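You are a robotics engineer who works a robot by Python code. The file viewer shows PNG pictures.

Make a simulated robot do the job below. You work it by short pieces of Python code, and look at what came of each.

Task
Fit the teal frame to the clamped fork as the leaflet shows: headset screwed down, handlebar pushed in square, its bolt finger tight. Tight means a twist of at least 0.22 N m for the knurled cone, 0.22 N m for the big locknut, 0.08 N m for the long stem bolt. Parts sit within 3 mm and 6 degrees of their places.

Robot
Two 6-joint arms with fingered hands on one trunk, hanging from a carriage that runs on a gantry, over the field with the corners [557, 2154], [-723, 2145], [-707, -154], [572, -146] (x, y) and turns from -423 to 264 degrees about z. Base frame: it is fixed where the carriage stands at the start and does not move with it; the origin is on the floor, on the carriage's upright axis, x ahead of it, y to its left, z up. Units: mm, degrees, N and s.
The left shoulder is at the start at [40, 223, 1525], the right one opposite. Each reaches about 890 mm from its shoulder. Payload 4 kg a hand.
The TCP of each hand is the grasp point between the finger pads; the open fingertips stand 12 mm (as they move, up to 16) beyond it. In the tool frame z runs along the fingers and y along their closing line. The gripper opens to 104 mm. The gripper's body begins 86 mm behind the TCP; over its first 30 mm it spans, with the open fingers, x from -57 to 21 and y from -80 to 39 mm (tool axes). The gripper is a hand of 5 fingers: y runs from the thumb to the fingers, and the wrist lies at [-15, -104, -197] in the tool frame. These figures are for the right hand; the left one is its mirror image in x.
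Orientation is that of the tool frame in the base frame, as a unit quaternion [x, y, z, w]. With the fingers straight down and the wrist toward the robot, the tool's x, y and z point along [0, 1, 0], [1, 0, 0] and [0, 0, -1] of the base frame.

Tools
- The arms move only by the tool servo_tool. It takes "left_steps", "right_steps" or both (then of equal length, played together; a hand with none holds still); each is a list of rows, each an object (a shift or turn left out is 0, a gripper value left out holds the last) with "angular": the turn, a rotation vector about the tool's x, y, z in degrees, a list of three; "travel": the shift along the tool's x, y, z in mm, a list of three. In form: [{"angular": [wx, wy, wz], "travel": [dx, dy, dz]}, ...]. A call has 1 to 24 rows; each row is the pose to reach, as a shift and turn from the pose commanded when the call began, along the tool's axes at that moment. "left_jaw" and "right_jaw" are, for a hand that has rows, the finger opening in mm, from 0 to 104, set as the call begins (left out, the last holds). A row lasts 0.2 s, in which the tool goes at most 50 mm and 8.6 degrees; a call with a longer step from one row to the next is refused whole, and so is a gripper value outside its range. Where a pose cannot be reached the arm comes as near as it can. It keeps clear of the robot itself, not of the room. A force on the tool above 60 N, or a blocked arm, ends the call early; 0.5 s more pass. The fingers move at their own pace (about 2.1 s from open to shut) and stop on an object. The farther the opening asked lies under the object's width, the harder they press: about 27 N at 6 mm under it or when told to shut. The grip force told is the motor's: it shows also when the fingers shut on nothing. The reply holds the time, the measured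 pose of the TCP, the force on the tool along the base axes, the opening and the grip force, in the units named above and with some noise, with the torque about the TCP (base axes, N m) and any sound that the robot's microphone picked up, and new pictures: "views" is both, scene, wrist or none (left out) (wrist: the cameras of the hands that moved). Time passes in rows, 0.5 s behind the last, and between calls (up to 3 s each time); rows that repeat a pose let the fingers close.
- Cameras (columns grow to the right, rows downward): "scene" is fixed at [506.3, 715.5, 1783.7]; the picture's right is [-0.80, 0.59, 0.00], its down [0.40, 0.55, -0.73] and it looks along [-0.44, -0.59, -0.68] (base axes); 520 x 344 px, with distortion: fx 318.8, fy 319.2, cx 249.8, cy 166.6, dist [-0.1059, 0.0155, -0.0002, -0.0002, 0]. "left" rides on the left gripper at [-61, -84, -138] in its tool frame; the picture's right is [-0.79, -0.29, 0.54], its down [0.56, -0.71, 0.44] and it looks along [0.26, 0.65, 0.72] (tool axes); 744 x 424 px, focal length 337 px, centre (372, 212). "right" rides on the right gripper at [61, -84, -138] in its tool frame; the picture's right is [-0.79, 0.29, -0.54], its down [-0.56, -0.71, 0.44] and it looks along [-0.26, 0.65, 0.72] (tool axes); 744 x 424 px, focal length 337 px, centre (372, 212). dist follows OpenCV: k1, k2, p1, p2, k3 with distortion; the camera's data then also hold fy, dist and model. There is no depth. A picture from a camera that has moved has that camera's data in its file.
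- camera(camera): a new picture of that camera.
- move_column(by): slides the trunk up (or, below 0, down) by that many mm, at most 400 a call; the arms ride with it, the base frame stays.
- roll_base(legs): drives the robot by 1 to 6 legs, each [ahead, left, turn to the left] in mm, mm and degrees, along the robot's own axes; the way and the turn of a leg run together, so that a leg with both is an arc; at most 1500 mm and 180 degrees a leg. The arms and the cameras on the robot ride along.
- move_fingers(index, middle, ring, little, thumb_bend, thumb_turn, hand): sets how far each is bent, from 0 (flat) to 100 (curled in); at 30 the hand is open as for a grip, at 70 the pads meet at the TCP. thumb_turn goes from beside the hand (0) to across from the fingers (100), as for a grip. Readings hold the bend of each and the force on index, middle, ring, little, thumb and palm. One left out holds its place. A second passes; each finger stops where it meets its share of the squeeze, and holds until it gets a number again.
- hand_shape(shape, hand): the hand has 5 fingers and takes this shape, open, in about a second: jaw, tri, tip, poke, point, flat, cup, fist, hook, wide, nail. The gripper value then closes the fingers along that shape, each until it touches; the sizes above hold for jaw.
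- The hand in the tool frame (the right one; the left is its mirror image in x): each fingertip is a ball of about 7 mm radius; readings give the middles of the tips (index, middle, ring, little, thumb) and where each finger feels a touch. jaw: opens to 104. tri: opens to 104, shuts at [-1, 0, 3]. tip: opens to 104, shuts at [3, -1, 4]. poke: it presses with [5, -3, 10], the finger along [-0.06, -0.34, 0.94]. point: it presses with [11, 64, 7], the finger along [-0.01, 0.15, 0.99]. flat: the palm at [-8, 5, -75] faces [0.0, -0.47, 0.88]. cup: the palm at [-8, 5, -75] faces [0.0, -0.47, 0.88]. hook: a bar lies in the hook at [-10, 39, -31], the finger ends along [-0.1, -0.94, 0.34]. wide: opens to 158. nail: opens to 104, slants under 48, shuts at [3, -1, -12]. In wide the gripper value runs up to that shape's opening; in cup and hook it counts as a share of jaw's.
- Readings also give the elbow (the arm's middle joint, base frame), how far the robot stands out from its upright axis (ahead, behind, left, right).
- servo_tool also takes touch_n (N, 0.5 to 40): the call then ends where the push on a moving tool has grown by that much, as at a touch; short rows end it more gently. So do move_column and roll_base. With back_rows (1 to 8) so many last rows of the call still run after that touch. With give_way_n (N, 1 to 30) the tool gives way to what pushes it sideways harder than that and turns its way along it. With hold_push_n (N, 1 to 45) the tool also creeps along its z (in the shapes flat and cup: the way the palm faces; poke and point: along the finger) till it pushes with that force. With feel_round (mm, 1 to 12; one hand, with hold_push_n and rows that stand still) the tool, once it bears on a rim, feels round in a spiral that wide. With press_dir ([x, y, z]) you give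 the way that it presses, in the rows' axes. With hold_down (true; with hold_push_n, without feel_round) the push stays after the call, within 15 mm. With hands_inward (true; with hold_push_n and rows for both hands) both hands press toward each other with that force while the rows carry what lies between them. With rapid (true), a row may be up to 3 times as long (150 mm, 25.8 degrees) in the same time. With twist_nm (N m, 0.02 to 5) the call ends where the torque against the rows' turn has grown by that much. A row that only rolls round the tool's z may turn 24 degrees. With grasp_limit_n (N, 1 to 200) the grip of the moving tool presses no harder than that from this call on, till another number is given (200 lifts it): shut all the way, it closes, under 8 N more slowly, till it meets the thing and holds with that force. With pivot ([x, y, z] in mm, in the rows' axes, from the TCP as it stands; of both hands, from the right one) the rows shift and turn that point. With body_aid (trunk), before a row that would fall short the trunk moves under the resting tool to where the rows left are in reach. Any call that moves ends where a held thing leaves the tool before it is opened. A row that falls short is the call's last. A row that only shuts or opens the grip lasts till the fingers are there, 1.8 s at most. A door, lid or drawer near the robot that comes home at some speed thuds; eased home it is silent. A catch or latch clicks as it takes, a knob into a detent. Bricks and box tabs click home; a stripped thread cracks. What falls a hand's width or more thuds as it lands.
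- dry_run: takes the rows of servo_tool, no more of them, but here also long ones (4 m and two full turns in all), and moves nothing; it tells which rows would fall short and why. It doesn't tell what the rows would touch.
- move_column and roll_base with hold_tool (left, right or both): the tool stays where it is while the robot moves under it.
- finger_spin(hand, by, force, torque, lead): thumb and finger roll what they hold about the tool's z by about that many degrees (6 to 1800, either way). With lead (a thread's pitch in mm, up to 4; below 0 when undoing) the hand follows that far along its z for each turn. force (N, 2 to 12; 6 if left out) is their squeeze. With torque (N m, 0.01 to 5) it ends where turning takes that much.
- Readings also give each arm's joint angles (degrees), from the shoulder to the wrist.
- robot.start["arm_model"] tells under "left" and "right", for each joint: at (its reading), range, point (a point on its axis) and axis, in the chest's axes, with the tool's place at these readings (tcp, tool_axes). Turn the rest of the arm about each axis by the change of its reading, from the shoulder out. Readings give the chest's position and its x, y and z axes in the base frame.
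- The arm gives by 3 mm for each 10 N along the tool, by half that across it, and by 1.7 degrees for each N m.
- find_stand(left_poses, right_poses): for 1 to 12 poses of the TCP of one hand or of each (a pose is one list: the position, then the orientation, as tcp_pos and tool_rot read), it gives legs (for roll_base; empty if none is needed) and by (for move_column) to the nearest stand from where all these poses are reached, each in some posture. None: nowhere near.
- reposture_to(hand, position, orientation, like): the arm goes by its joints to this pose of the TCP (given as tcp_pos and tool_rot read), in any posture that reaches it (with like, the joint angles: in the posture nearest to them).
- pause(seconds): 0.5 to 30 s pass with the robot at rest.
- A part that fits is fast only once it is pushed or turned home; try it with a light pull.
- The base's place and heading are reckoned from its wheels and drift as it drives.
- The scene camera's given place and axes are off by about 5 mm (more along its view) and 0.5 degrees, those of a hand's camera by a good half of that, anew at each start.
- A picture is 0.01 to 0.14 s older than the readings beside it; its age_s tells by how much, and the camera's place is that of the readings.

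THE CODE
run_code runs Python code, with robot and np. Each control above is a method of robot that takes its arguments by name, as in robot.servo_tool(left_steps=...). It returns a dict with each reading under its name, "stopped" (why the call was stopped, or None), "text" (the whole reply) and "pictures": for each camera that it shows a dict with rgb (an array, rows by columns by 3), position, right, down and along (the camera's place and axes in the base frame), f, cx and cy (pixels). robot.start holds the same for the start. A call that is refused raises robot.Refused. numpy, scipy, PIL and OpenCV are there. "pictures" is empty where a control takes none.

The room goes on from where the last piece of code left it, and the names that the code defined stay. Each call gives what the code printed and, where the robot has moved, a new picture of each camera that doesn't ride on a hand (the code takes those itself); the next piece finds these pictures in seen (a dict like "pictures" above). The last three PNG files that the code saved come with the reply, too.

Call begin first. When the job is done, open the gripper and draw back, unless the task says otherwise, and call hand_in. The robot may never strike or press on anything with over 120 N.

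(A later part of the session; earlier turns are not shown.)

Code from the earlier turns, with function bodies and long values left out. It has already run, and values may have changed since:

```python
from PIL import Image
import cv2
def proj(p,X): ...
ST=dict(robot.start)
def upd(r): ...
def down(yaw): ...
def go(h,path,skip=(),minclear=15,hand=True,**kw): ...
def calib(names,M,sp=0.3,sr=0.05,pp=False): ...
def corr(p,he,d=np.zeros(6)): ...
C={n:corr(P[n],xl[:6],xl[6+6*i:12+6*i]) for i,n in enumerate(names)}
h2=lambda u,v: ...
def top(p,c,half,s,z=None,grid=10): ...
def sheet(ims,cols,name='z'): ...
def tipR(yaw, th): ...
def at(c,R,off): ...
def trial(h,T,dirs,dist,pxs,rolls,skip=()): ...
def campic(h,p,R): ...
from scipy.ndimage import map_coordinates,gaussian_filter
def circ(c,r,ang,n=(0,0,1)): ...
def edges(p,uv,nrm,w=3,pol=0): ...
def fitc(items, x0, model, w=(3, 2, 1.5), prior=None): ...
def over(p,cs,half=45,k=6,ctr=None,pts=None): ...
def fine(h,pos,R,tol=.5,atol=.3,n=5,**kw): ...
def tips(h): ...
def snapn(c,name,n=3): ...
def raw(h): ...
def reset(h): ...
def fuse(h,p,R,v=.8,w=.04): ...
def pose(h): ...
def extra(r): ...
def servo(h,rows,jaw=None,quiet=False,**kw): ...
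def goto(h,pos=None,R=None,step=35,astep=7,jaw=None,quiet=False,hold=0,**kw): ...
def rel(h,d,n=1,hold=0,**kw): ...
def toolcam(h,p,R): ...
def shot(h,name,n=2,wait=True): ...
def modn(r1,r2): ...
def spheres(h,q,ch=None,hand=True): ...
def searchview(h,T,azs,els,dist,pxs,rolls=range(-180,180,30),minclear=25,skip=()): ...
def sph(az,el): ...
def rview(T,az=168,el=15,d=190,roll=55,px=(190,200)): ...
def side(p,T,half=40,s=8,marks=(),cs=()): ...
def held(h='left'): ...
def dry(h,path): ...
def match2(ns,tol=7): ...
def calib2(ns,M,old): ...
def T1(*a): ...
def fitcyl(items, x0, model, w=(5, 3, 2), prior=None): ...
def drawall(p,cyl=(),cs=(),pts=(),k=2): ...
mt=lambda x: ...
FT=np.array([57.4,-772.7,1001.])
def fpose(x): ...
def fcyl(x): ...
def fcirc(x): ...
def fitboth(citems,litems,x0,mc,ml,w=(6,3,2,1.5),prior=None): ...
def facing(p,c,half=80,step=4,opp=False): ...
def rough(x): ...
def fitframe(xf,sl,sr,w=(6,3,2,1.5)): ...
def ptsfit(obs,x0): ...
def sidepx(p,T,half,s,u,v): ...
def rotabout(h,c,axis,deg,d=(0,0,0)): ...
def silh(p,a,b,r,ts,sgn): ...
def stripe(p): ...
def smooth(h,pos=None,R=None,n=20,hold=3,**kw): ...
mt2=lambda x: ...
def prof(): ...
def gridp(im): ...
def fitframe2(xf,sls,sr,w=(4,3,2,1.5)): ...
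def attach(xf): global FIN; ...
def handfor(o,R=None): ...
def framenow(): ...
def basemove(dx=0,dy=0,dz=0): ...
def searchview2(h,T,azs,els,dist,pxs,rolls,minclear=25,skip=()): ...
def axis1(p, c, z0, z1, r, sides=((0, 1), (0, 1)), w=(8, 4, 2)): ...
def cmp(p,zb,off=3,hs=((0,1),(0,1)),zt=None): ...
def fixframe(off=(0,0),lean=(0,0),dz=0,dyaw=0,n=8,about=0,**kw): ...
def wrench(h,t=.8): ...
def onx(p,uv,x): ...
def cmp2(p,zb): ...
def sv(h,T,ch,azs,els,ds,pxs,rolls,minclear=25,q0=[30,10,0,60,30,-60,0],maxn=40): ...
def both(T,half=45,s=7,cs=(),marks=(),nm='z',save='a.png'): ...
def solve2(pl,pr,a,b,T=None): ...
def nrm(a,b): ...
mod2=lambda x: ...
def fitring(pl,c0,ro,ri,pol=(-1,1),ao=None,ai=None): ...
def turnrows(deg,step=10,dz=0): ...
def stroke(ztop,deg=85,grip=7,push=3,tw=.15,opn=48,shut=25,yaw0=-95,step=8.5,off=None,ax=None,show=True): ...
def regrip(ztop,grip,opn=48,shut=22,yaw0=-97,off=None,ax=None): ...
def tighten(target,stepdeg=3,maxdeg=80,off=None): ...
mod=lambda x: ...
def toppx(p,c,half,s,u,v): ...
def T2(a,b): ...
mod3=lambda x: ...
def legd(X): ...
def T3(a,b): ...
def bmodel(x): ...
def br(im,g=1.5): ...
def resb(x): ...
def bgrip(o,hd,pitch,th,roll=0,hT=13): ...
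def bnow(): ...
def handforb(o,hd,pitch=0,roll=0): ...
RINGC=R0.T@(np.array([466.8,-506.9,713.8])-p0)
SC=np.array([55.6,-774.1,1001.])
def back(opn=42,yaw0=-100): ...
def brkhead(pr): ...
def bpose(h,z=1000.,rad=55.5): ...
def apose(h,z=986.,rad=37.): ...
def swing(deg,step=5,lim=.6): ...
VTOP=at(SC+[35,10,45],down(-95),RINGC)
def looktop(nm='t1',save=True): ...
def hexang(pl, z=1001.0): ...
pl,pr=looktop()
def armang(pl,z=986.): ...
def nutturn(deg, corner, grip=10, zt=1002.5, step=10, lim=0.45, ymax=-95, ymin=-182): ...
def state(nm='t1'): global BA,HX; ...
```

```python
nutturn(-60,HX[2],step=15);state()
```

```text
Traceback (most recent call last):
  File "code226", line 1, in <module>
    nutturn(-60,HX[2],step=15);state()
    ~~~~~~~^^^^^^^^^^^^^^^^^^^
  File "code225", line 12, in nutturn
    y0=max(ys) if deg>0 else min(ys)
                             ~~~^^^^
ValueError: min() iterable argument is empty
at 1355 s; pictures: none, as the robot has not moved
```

```python
nutturn(-36,HX[2],step=12);state()
nutturn(-50,HX[2],step=12.5);state()
```

```text
yaw -132 gap 29.0 F [1.1, 0.6, 0.0] touch [[-6.7, 14.8, 4.0], None, None, None, [-0.3, -16.4, 2.9]]
turned -36 [-0.05, -0.03, -0.03] F [-0.48  1.27  2.04] [8.7, 0.0, 0.0, 0.1, 9.9, 0.1]
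hex [  56.52 -774.12   43.19] arm [np.float64(-59.5), np.float64(-59.5), np.float64(-59.5)]
yaw -159 gap 28.1 F [0.1, 0.8, 1.2] touch [[-6.3, 15.7, 4.3], None, None, None, [-1.3, -15.7, 3.0]]
turned -50 [-0.02, -0.02, -0.04, -0.02] F [-0.6  -1.28 -0.08] [9.8, 0.0, 0.1, 0.0, 8.4, 0.1]
hex [  56.32 -773.67   32.84] arm [np.float64(-58.0), np.float64(-58.0), np.float64(-58.0)]
at 1385 s; pictures: scene, a.png
```

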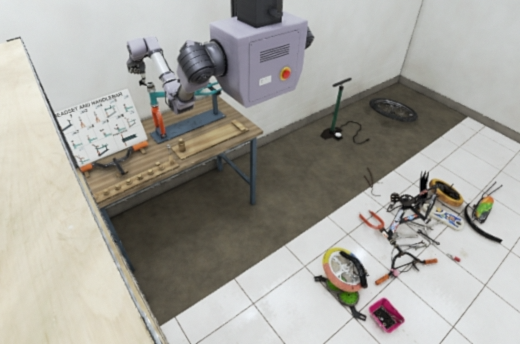

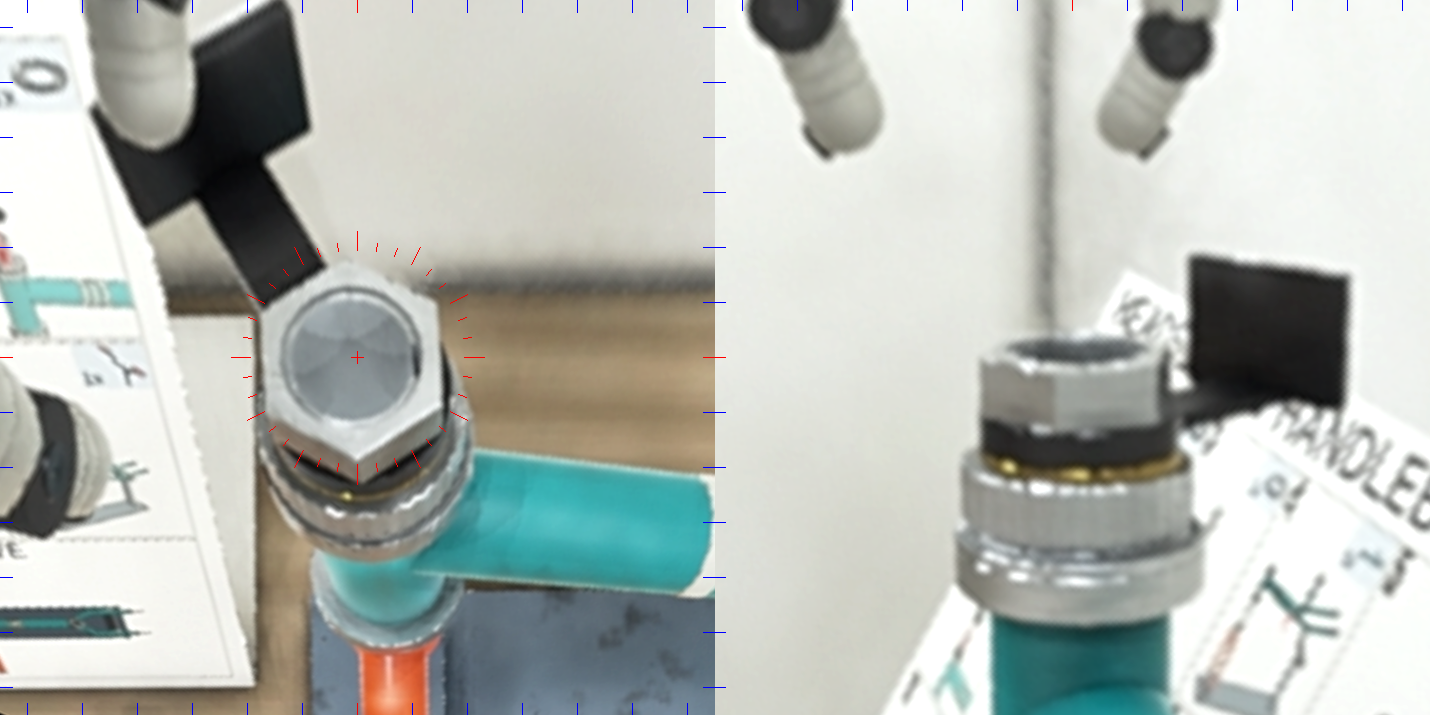

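```python
def swingplate(h0,deg,rad=53.5):
    r=goto('left',*bpose(h0,1035,rad),jaw=54,step=25,quiet=True)
    r=goto('left',*bpose(h0,1000,rad),step=6,touch_n=2,hold=1,quiet=True)
    if r['stopped']: return
    r=rel('left',[0,0,0],n=1,hold=3,jaw=42,quiet=True)
    n=int(np.ceil(abs(deg)/40))
    for k in range(n):
        p0,R0=pose('left');pvs=R0.T@(np.array([SC[0],SC[1],1000.])-p0)
        r=servo('left',turnrows(-deg/n,2.5),pivot=pvs.tolist(),touch_n=3)
        if r['stopped']: break
    r=rel('left',[0,0,0],n=1,hold=2,jaw=54,quiet=True)
    r=rel('left',[0,0,35],n=4,quiet=True);r=rel('left',[0,0,0],n=1,hold=1,jaw=40,quiet=True)
swingplate(-58,64);state();print(brkhead(C['t1r']))
```

```text
t 1393.1 stopped: None
  left [107.3, -797.8, 1003.4] [0.988, -0.156, -0.006, 0.005] F [-1.3, -0.4, -0.3] T [0.0, 0.01, 0.01] gap 40.2 gf 0.0 ff [0.0, 0.1, 0.0, 0.0, 0.1, 0.0] J [39.0, 2.6, 0.0, 81.1, 14.0, -84.1, -15.7]
   est [ 107.55 -798.64 1003.06]
t 1396.2 stopped: None
  left [114.4, -768.3, 1003.8] [0.992, 0.122, -0.006, 0.003] F [1.0, -0.3, 0.1] T [-0.02, 0.0, 0.01] gap 40.2 gf 0.0 ff [0.0, 0.0, 0.0, 0.0, 0.1, 0.0] J [32.9, -5.0, 0.0, 88.2, -12.8, -84.6, 12.5]
   est [ 113.44 -767.8  1003.18]
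hex [  56.35 -773.45   34.04] arm [np.float64(6.0), np.float64(5.5), np.float64(5.5)]
(np.int64(143), np.int64(1072), np.float64(3.2))
at 1401 s; pictures: scene, a.png
```

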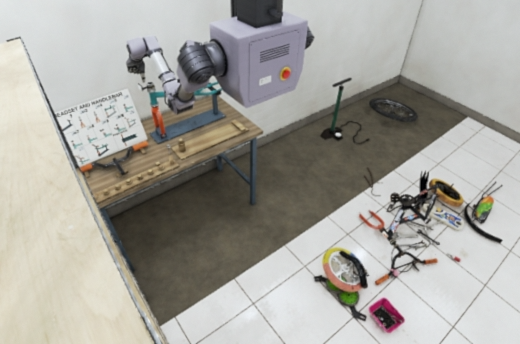

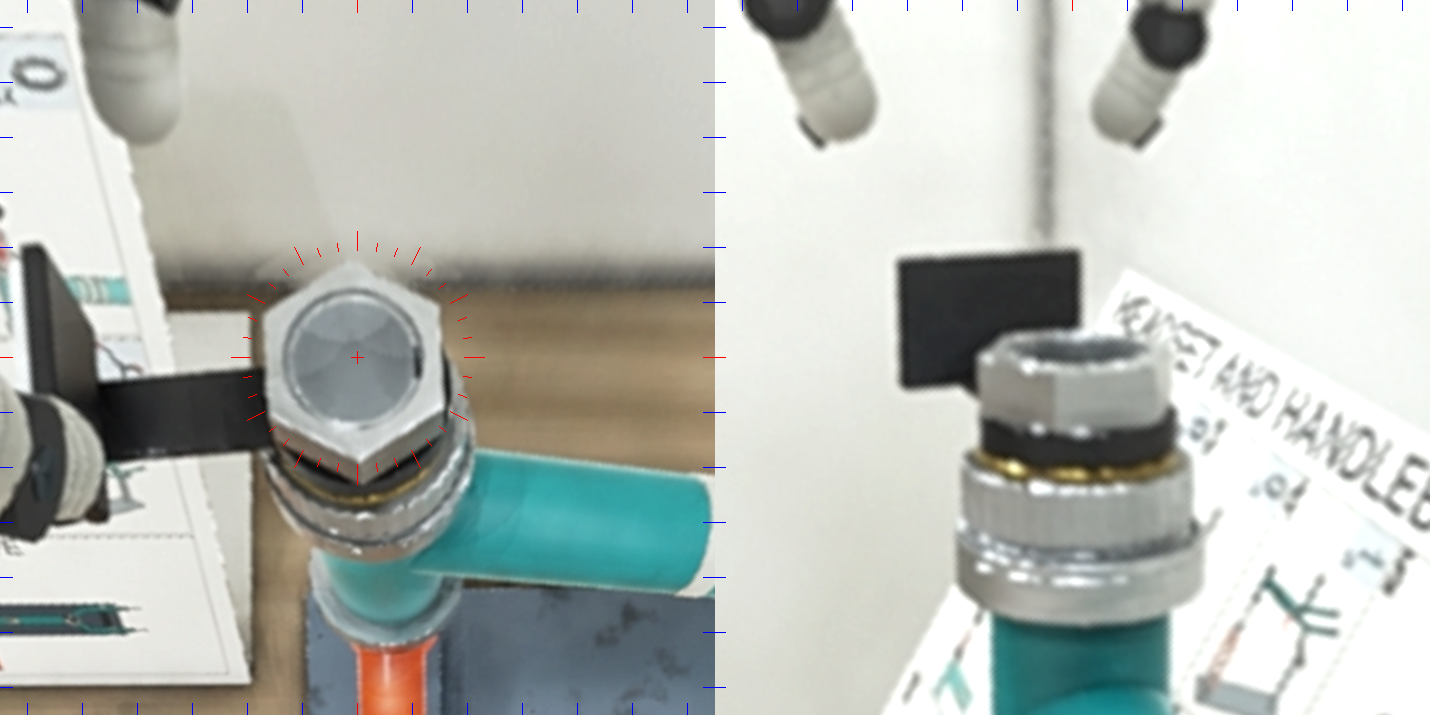

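```python
for i in range(3):
    a0=np.mean(BA)
    nutturn(60,HX[2],step=12,grip=12);state();print(brkhead(C['t1r']))
    if abs(np.mean(BA)-a0)>4: break
```

```text
yaw -108 gap 26.7 F [-0.3, -0.4, 0.4] touch [[-5.6, 13.7, 4.1], None, None, None, [0.0, -18.0, 2.9]]
turned 60 [0.04, 0.04, 0.02, 0.05, 0.06] F [0.83 2.29 1.3 ] [10.9, 0.0, 0.0, 0.0, 11.8, 0.0]
hex [  55.62 -774.2    37.28] arm [np.float64(3.0), np.float64(2.5), np.float64(2.5)]
(np.int64(141), np.int64(1093), np.float64(1.0))
yaw -105 gap 26.7 F [0.1, -1.0, -0.1] touch [[-5.6, 15.2, 3.8], None, None, None, [0.9, -16.7, 2.7]]
turned 60 [0.06, 0.08, 0.09, 0.12, 0.15] F [1.12 1.4  0.74] [11.3, 0.0, 0.0, 0.0, 12.8, 0.1]
hex [  56.9 -774.3   39.7] arm [np.float64(1.0), np.float64(1.0), np.float64(1.0)]
(np.int64(142), np.int64(1102), np.float64(0.0))
yaw -102 gap 27.0 F [-0.4, -0.6, 0.3] touch [[-6.6, 14.5, 4.1], None, None, None, [0.9, -17.5, 3.2]]
turned 60 [0.16, 0.21, 0.27, 0.3, 0.04] F [-0.62 -8.38  0.03] [11.0, 0.0, 0.1, 0.0, 10.2, 0.0]
hex [  56.39 -774.      4.73] arm [np.float64(-4.0), np.float64(-4.5), np.float64(-4.0)]
(np.int64(149), np.int64(1158), np.float64(-6.0))
at 1453 s; pictures: scene, a.png
```

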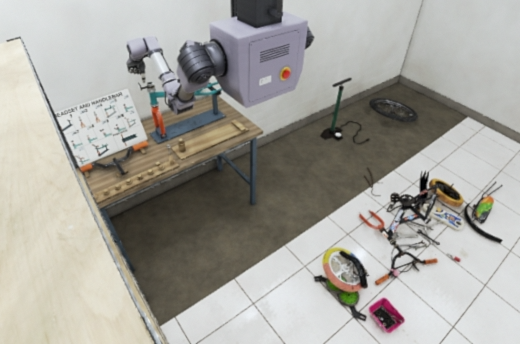

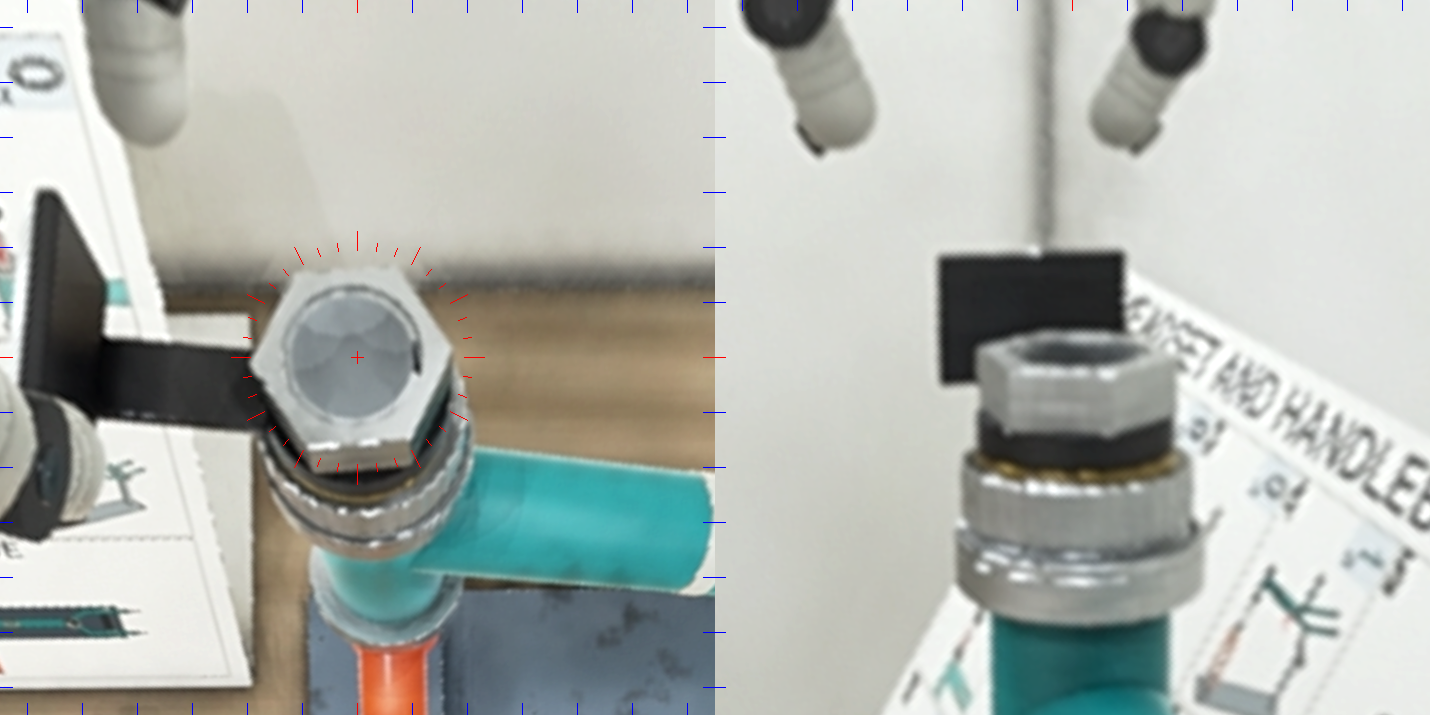

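```python
def nutauto(deg,grip=12,step=12,lim=.5):
    # as much of deg as one stroke allows
    c=HX[2];ys=[y for y in (c-22+60*k for k in range(-6,3)) if -182<=y<=-92]
    y0=max(ys) if deg>0 else min(ys);room=(y0+172) if deg>0 else (-92-y0)
    d=np.sign(deg)*min(abs(deg),room);nutturn(d,c,grip=grip,step=step,lim=lim,ymax=-91.9)
    state();mv=(c-HX[2])%60 if deg>0 else (HX[2]-c)%60
    if mv<abs(d)-40: mv+=60
    print('   nut moved',round(np.sign(deg)*mv),brkhead(C['t1r'])[2]);return np.sign(deg)*mv
PSI=0
PSI+=nutauto(-45,grip=18,step=7.5)
while PSI>-125: PSI+=nutauto(max(-70,-135-PSI))
print(PSI)
```

```text
yaw -137 gap 27.9 F [0.8, 1.9, 0.8] touch [[-7.0, 15.9, 3.5], None, None, None, [0.7, -16.6, 3.3]]
turned -45 [-0.1, -0.22, -0.15, -0.19, -0.15, -0.09] F [ 3.68 -1.17 -1.17] [17.2, 0.0, 0.0, 0.0, 17.3, 0.0]
hex [  57.1  -773.93   44.31] arm [np.float64(-1.5), np.float64(-2.0), np.float64(-2.0)]
   nut moved -40 -3.9
yaw -158 gap 29.6 F [1.7, 0.6, 0.8] touch [[-7.4, 15.0, 2.6], None, None, None, [-1.1, -16.5, 2.6]]
turned -66 [-0.13, -0.05, -0.08, -0.02, -0.03, -0.06] F [0.46 0.42 0.1 ] [10.3, 0.0, 0.0, 0.1, 10.7, 0.0]
hex [  56.33 -774.26   48.38] arm [np.float64(-2.0), np.float64(-2.5), np.float64(-2.0)]
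   nut moved -64 -3.4
yaw -154 gap 29.3 F [1.6, 3.9, 0.0] touch [[-5.6, 14.9, 3.8], None, None, None, [-1.1, -16.0, 3.5]]
turned -31 [-0.03, -0.03, -0.03] F [1.94 2.34 0.66] [8.6, 0.0, 0.0, 0.0, 11.9, 0.1]
hex [  56.13 -773.9    16.13] arm [np.float64(-0.5), np.float64(-1.0), np.float64(-0.5)]
   nut moved -28 -2.7
-131.40749615918648
at 1503 s; pictures: scene, a.png
```

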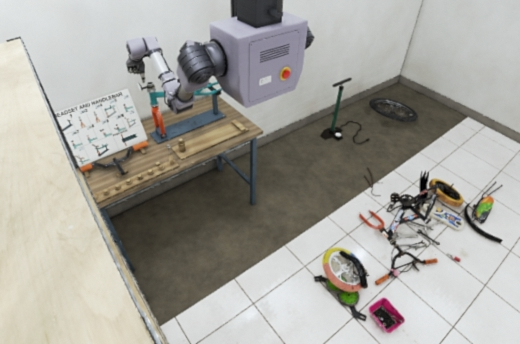

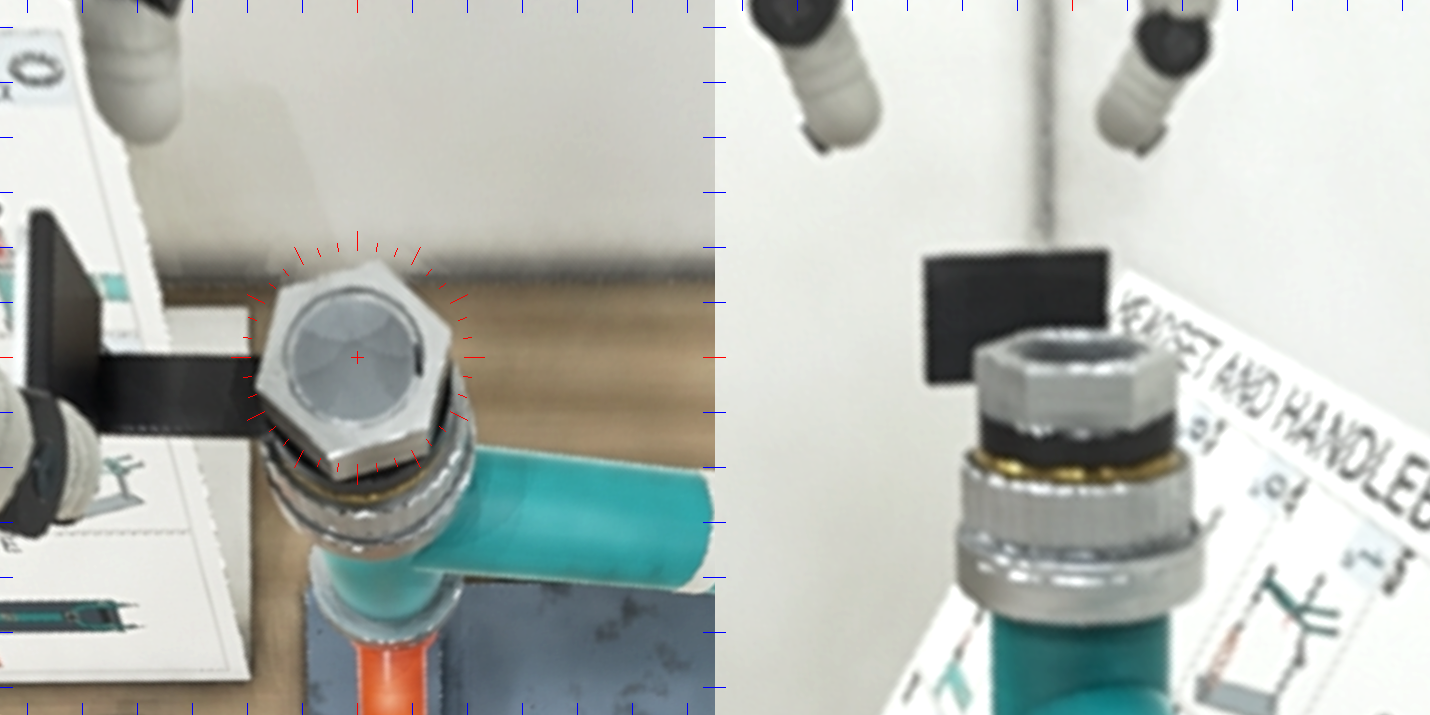

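```python
swingplate(-1.5,10.5);state();print(brkhead(C['t1r']))
```

```text
t 1508.2 stopped: None
  left [109.8, -765.9, 1003.7] [0.989, 0.147, -0.002, 0.012] F [0.1, -0.9, 0.4] T [0.02, -0.03, -0.01] gap 41.0 gf 0.0 ff [0.1, 0.1, 0.0, 0.0, 0.0, 0.0] J [32.1, -6.3, 0.0, 89.0, -16.2, -84.1, 14.7]
   est [ 111.36 -765.61 1003.83]
hex [  56.37 -774.56   17.62] arm [np.float64(7.0), np.float64(6.5), np.float64(7.5)]
(np.int64(142), np.int64(1041), np.float64(6.6))
at 1514 s; pictures: scene, a.png
```

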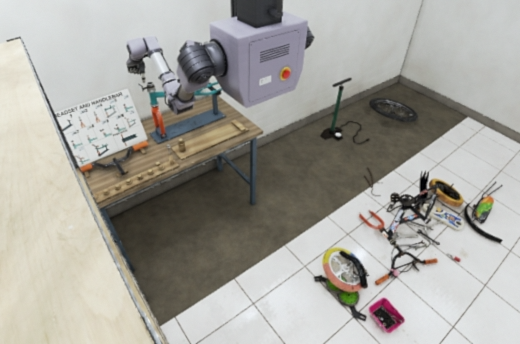

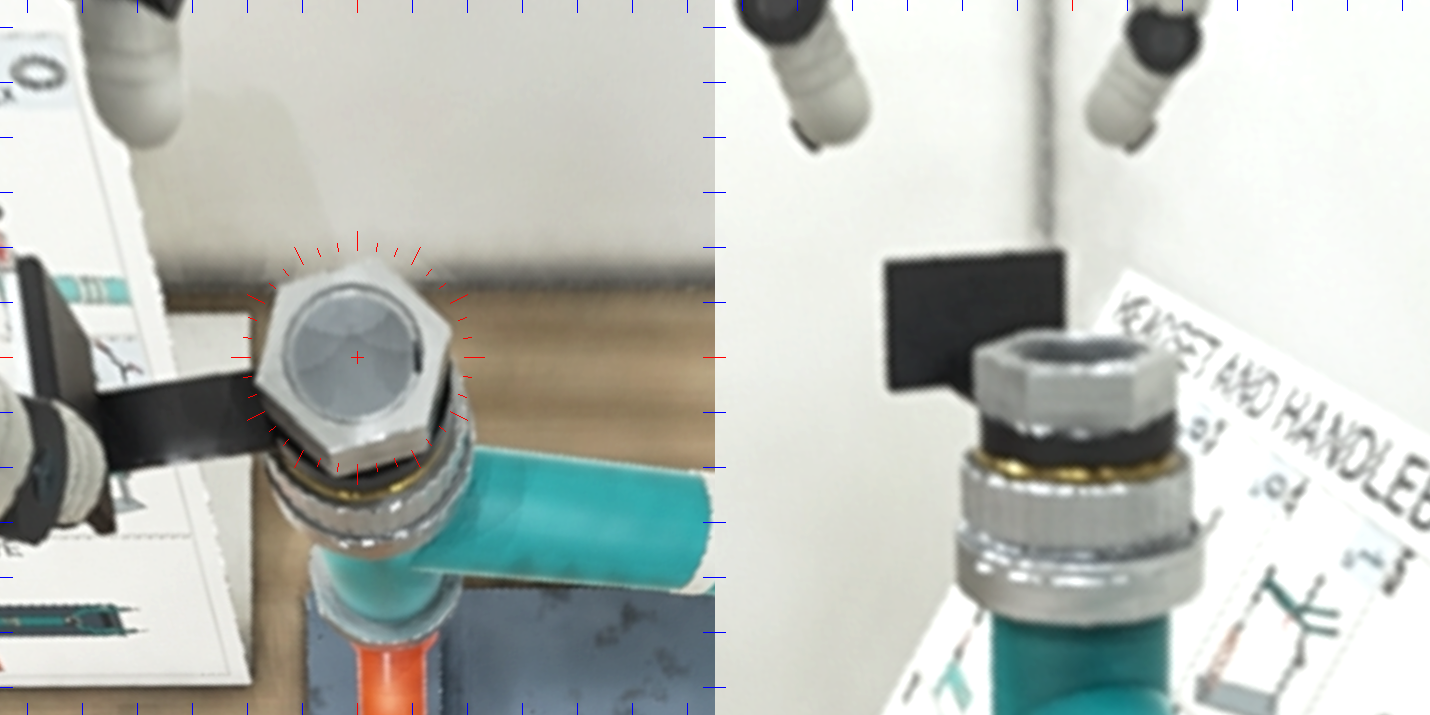

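```python
SC[:2]=[56.3,-774.1]
PSI=-133
PSI+=nutauto(45);PSI+=nutauto(50,grip=14);print(PSI)
PSI+=nutauto(35,grip=20,step=7);print(PSI)
```

```text
yaw -124 gap 27.9 F [0.1, 1.1, -0.2] touch [[-4.9, 13.8, 4.2], None, None, None, [-0.6, -17.1, 2.7]]
turned 45 [0.04, 0.03, 0.05, 0.03] F [0.16 0.59 0.29] [10.6, 0.0, 0.0, 0.1, 10.8, 0.0]
hex [  55.57 -773.93   35.15] arm [np.float64(7.5), np.float64(7.0), np.float64(7.0)]
   nut moved 42 5.0
yaw -107 gap 30.1 F [-0.4, 0.8, 0.0] touch [[-5.6, 15.1, 2.9], None, None, None, [0.3, -16.8, 2.6]]
turned 50 [0.04, 0.08, 0.08, 0.11, 0.11] F [ 1.72 -1.8  -0.01] [11.6, 0.1, 0.0, 0.0, 12.6, 0.0]
hex [  55.52 -774.46   45.69] arm [np.float64(5.5), np.float64(5.5), np.float64(5.5)]
   nut moved 49 4.1
-41.076429317068104
yaw -96 gap 27.6 F [-0.4, 1.1, -0.2] touch [[-6.7, 15.7, 3.5], None, None, None, [-0.3, -15.5, 1.8]]
turned 35 [0.11, 0.13, 0.17, 0.19, 0.2] F [ 1.46  1.05 -0.22] [16.6, 0.0, 0.1, 0.0, 18.6, 0.0]
hex [  56.27 -773.74   14.75] arm [np.float64(4.5), np.float64(4.0), np.float64(4.0)]
   nut moved 31 1.9
-10.130116522645615
at 1562 s; pictures: scene, a.png
```

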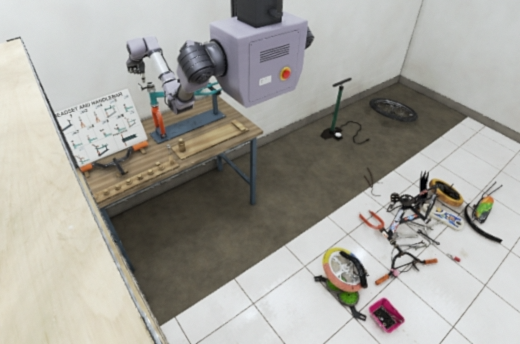

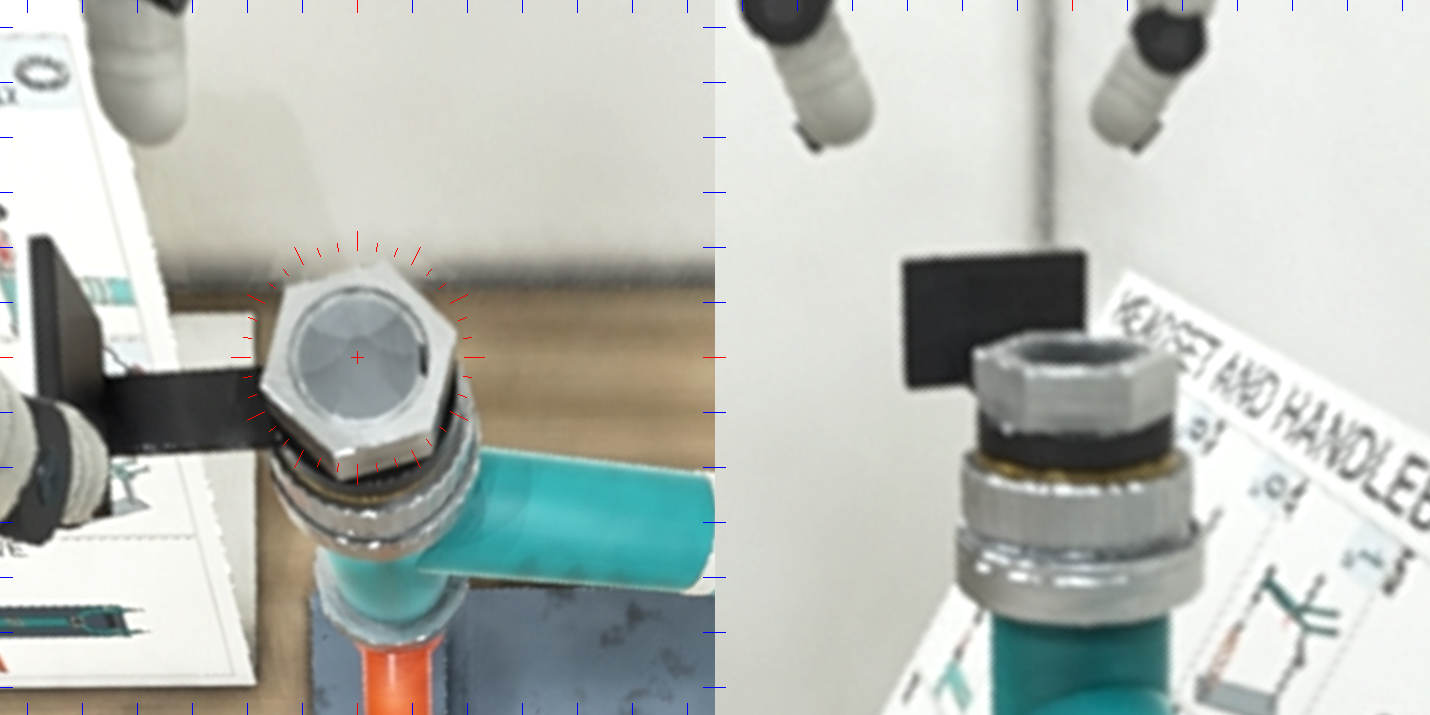

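```python
PSI+=nutauto(36,grip=24,step=4,lim=.42);print(PSI)
```

```text
yaw -127 gap 27.2 F [-0.1, 2.1, -0.4] touch [[-7.0, 13.2, 3.0], None, None, None, [0.5, -17.6, 1.9]]
turned 36 [0.21, 0.25, 0.21, 0.25, 0.26, 0.28, 0.27, 0.28, 0.32] F [ 1.84  2.06 -0.22] [21.2, 0.0, 0.0, 0.1, 23.6, 0.0]
hex [  55.8  -773.62   47.2 ] arm [np.float64(-1.0), np.float64(-1.5), np.float64(-1.5)]
   nut moved 28 -3.6
17.4192607651338
at 1585 s; pictures: scene, a.png
```

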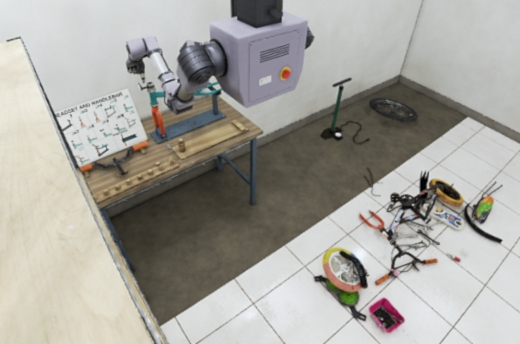

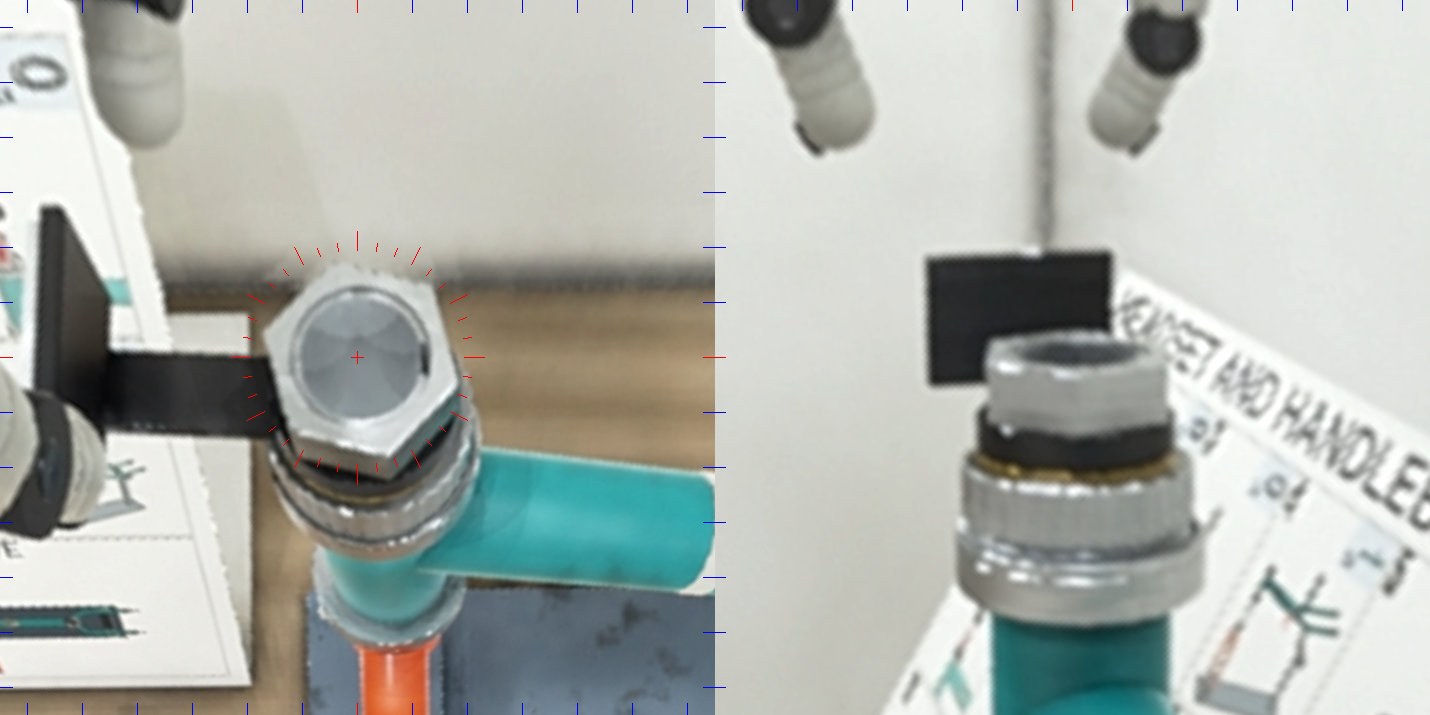

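```python
def sidepose(h,z=989.,gapT=3.):
    a=np.radians(h);u=np.array([np.cos(a),np.sin(a),0]);t=np.array([-u[1],u[0],0])
    return np.array([SC[0],SC[1],z])+85.6*u-(37+gapT)*t,down(h+180)
hb=-2.2
r=go('left',[sidepose(hb,1040,6),sidepose(hb,1015,6)],skip=('brk',),jaw=40,step=25,minclear=10)
r=goto('left',*sidepose(hb,989,4),step=4,touch_n=2,hold=1)
pl=shot('left','t3');pr=shot('right','t4',wait=False)
Image.fromarray(br(np.hstack([side(pl,[105,-790,995],55,6.5),side(pr,FT+[0,0,-4],55,6.5)]),1.2)).save('a.png')
```

```text
check left err 26.5 margin 15 dq 32 clear (36, 'fork', 'f0') q [ 75.  10.   0.  18.  39. -96. -98.]
Traceback (most recent call last):
  File "code234", line 5, in <module>
    r=go('left',[sidepose(hb,1040,6),sidepose(hb,1015,6)],skip=('brk',),jaw=40,step=25,minclear=10)
  File "code16", line 6, in go
    if e>1.5 or w[0]<minclear: raise RuntimeError('path not ok')
                               ^^^^^^^^^^^^^^^^^^^^^^^^^^^^^^^^^
RuntimeError: path not ok
at 1585 s; pictures: none, as the robot has not moved
```

```python
def sidepose(h,z=994.,gapT=3.,yaw=-160):
    a=np.radians(h);u=np.array([np.cos(a),np.sin(a),0]);t=np.array([-u[1],u[0],0])
    return at(np.array([SC[0],SC[1],z])+53.6*u-(28+gapT)*t,down(yaw),np.array([-9,32,-5.]))
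r=go('left',[sidepose(hb,1045,6),sidepose(hb,1020,6)],skip=('brk',),jaw=40,step=25,minclear=10)
print(tips('left')[[0,4]])
r=goto('left',*sidepose(hb,994,6),step=4,touch_n=2,hold=1)
pl=shot('left','t3');pr=shot('right','t4',wait=False)
Image.fromarray(br(np.hstack([side(pl,[105,-790,995],55,6.5),side(pr,FT+[0,0,-4],55,6.5)]),1.2)).save('a.png')
```

```text
check left err 0.0 margin 16 dq 15 clear (38, 'fork', 'f0') q [ 61.  12.   0.  45.  42. -96. -71.]
t 1587.8 stopped: None
  left [141.4, -804.9, 1014.3] [0.818, -0.575, 0.0, -0.001] F [0.2, -0.3, 0.2] T [0.0, 0.01, -0.01] gap 36.8 gf 0.0 ff [0.1, 0.1, 0.0, 0.1, 0.0, 0.0] J [59.9, 11.6, 0.0, 46.8, 42.4, -97.0, -70.8]
[[ 114.54 -808.35 1010.55]
 [ 168.34 -797.45 1011.48]]
t 1589.6 stopped: None
  left [143.0, -807.5, 989.7] [0.818, -0.575, 0.001, 0.0] F [-1.2, 0.4, -0.3] T [-0.01, 0.0, -0.03] gap 36.8 gf 0.0 ff [0.1, 0.0, 0.0, 0.0, 0.0, 0.1] J [60.4, 11.3, 0.0, 41.0, 41.8, -92.9, -74.3]
   est [ 142.1  -807.6   989.22]
at 1590 s; pictures: scene, a.png
```

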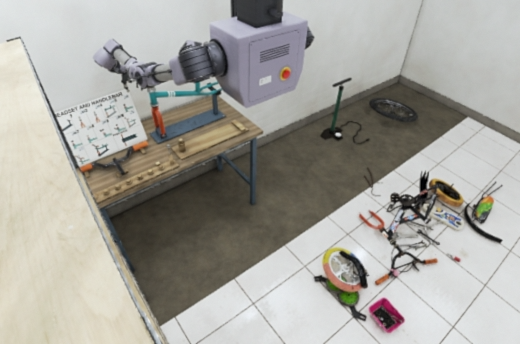

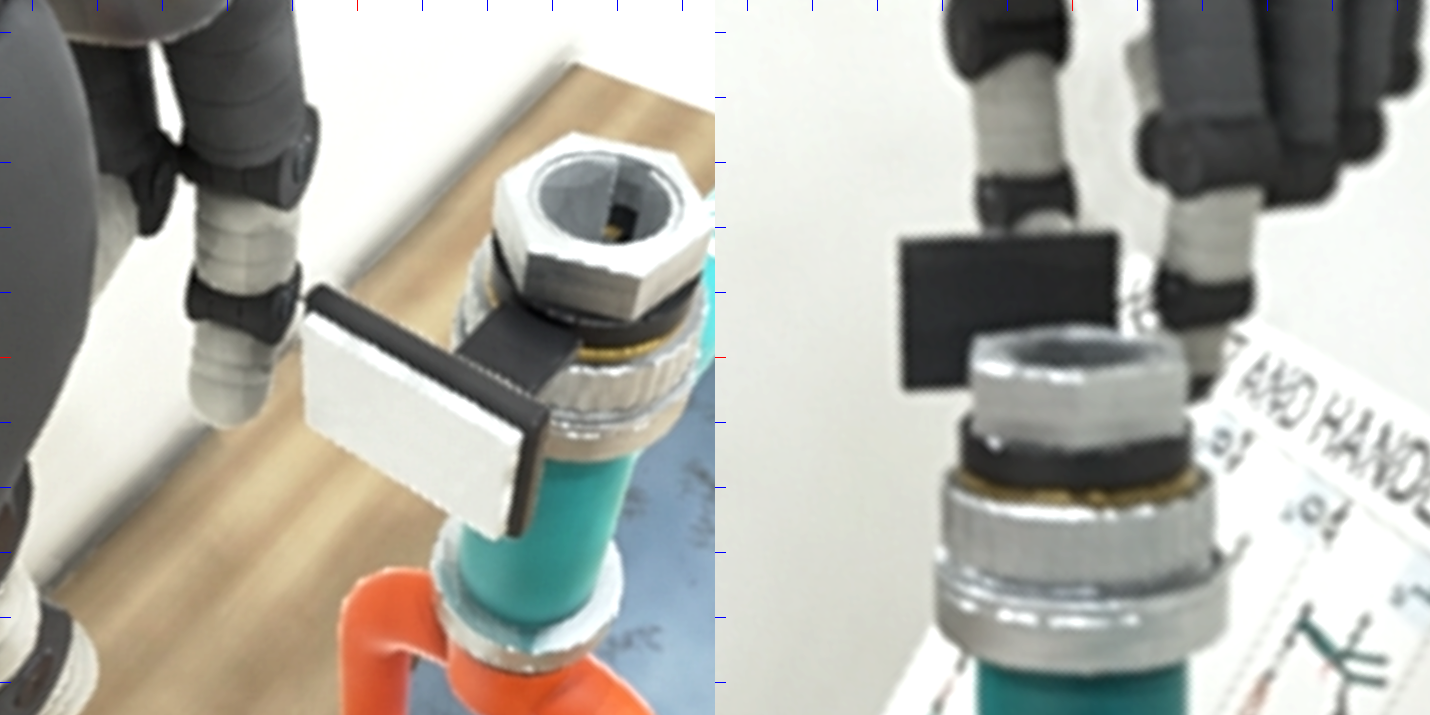

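```python
def plateleft(pr):
    im=side(pr,FT+[0,0,-4],45,10).astype(float).mean(2);row=im[300:380].mean(0)
    i=40+np.argmax(row[40:]<110);return round(i-1+(row[i-1]-110)/(row[i-1]-row[i]),1)
L0=plateleft(pr);h0=hexang(C['t1']);print(L0)
r=rel('left',[0,5,0],n=4,hold=1,touch_n=2,quiet=True)
for i in range(14):
    r=rel('left',[0,1,0],n=2,hold=1,quiet=True);F,T=wrench('left',.6);p0,R0=pose('left')
    pr=shot('right','t4',n=2,wait=False);d=np.degrees((L0-plateleft(pr))/10*1.16/56)
    print(i,'F',F,'tz',round(T[2]+np.cross((p0-SC)/1000,F)[2],2),'plate turned',round(d,1))
    if F[1]<-10 or d>3.2: break
pl=shot('left','t3')
Image.fromarray(br(np.hstack([side(pl,[105,-790,995],55,6.5),side(pr,FT+[0,0,-4],55,6.5)]),1.2)).save('a.png')
```

```text
184.5
0 F [-0.04 -0.13  0.24] tz 0.01 plate turned -0.0
1 F [-0.24 -0.61 -0.13] tz -0.03 plate turned 0.0
2 F [ 0.14 -0.72  0.12] tz -0.02 plate turned 0.2
3 F [ 0.37 -1.88 -0.66] tz -0.09 plate turned 0.5
4 F [ 0.77 -2.46 -0.8 ] tz -0.09 plate turned 0.7
5 F [ 1.04 -2.94 -0.84] tz -0.12 plate turned 0.8
6 F [ 1.35 -4.   -0.93] tz -0.19 plate turned 1.4
7 F [ 1.23 -4.64 -0.6 ] tz -0.21 plate turned 1.9
8 F [ 0.7  -6.01 -1.26] tz -0.3 plate turned 2.6
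9 F [ 0.91 -6.5  -1.5 ] tz -0.36 plate turned 3.1
10 F [ 1.28 -8.51 -1.37] tz -0.42 plate turned 4.1
at 1608 s; pictures: scene, a.png
```

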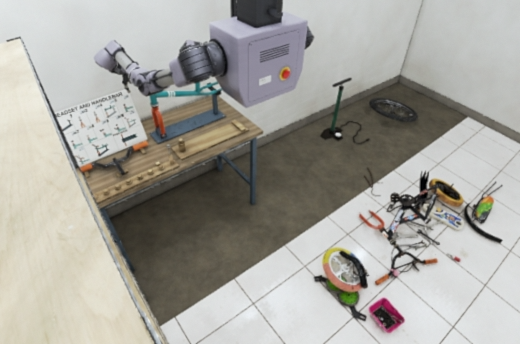

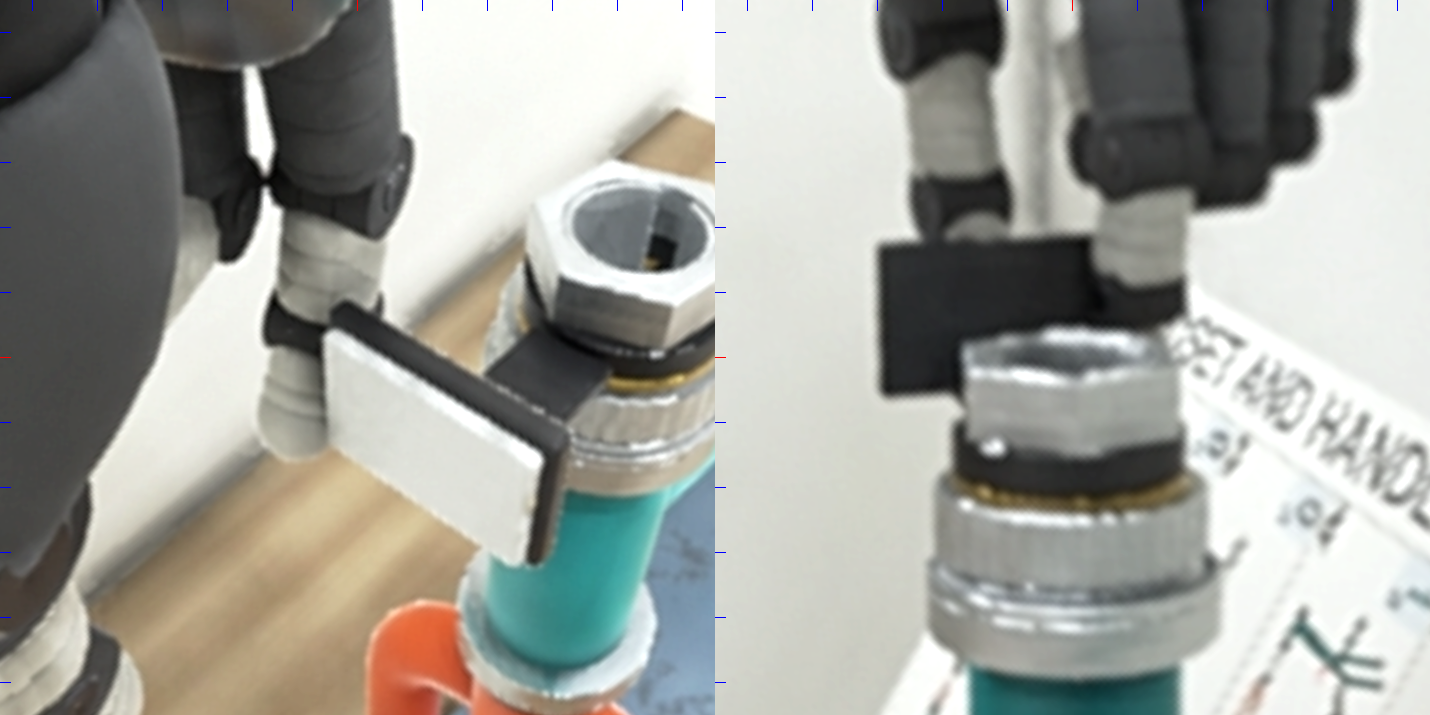

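```python
r=rel('left',[0,-15,0],n=8,hold=1)
pr=shot('right','t4',n=2);print(np.degrees((L0-plateleft(pr))/10*1.16/56))
r=rel('left',[0,0,50],n=5,quiet=True)
state();print(brkhead(C['t1r']))
```

```text
t 1609.4 stopped: None
  left [142.1, -809.6, 989.0] [0.818, -0.575, 0.002, 0.0] F [0.7, 0.1, -0.1] T [-0.01, -0.05, -0.02] gap 40.1 gf 0.0 ff [0.0, 0.0, 0.0, 0.0, 0.0, 0.0] J [60.5, 11.3, 0.0, 40.7, 41.8, -92.8, -74.4]
   est [ 141.75 -808.55  989.18]
2.468629585877948
hex [  56.3  -773.59   47.01] arm [np.float64(2.0), np.float64(1.5), np.float64(1.5)]
(np.int64(149), np.int64(1110), np.float64(-0.9))
at 1614 s; pictures: scene, a.png
```

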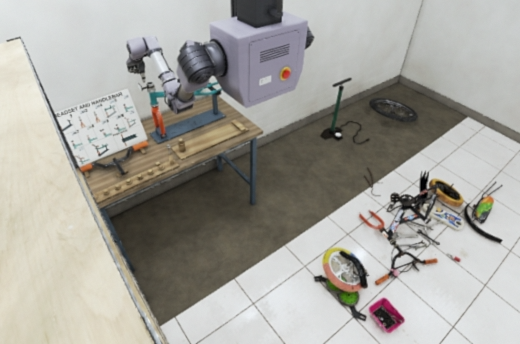

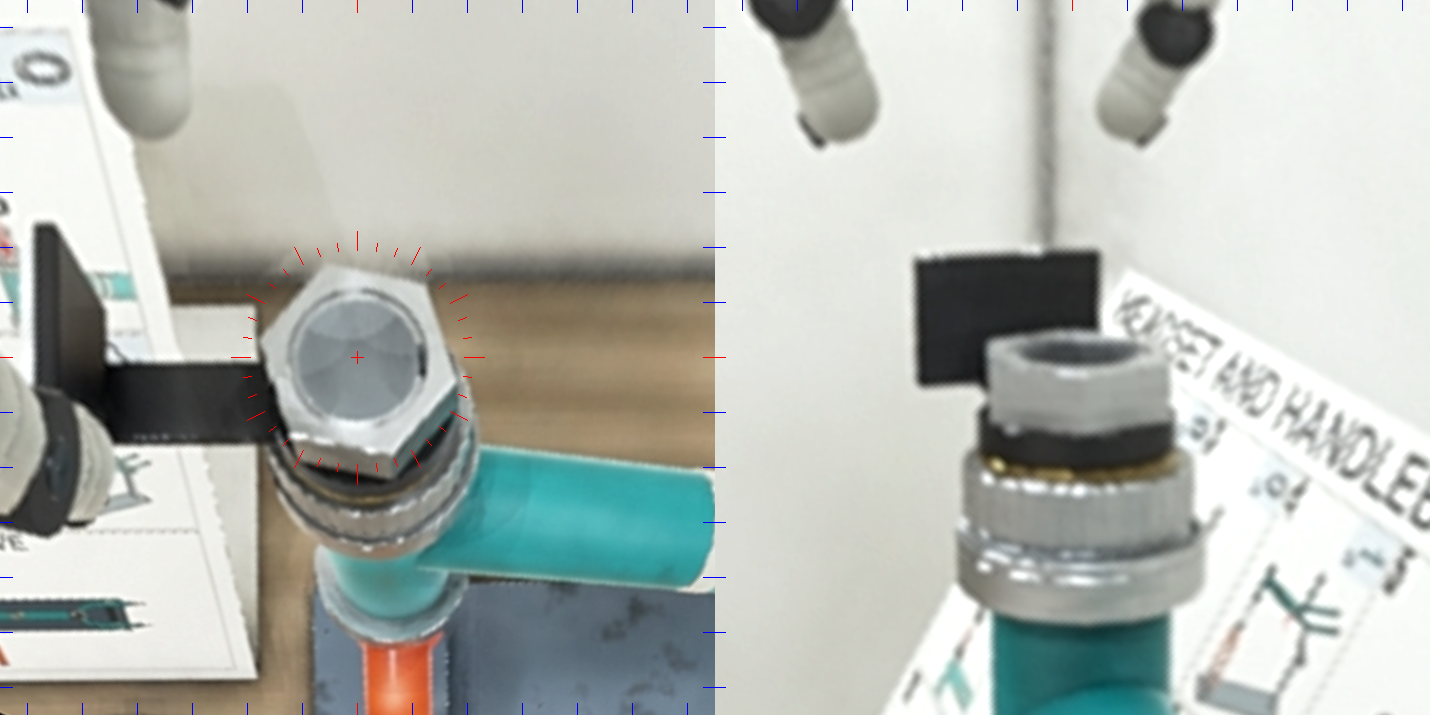

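```python
PSI+=nutauto(-55,grip=24,step=5.5)
while PSI>-85: PSI+=nutauto(max(-70,-100-PSI),grip=14,step=10)
print(PSI)
```

```text
yaw -155 gap 25.8 F [0.9, 2.0, 0.3] touch [[-7.1, 16.0, 4.4], None, None, None, [0.1, -15.3, 2.7]]
turned -55 [-0.05, -0.2, -0.24, -0.22, -0.21, -0.19, -0.18, -0.17, -0.17, -0.13] F [-0.37  0.16  0.46] [23.8, 0.1, 0.1, 0.1, 24.0, 0.0]
hex [  55.96 -773.13   35.63] arm [np.float64(7.5), np.float64(7.0), np.float64(6.5)]
   nut moved -49 3.5
yaw -166 gap 28.1 F [-0.7, 0.7, -0.2] touch [[-6.6, 15.1, 4.2], None, None, None, [-0.3, -17.2, 2.5]]
turned -69 [-0.14, -0.1, -0.08, -0.05, -0.06, -0.07, -0.04] F [-1.31 -1.17  0.03] [14.5, 0.1, 0.1, 0.0, 12.2, 0.0]
hex [  56.08 -774.22   43.77] arm [np.float64(6.0), np.float64(6.0), np.float64(6.0)]
   nut moved -68 4.1
-99.33835584496339
at 1655 s; pictures: scene, a.png
```

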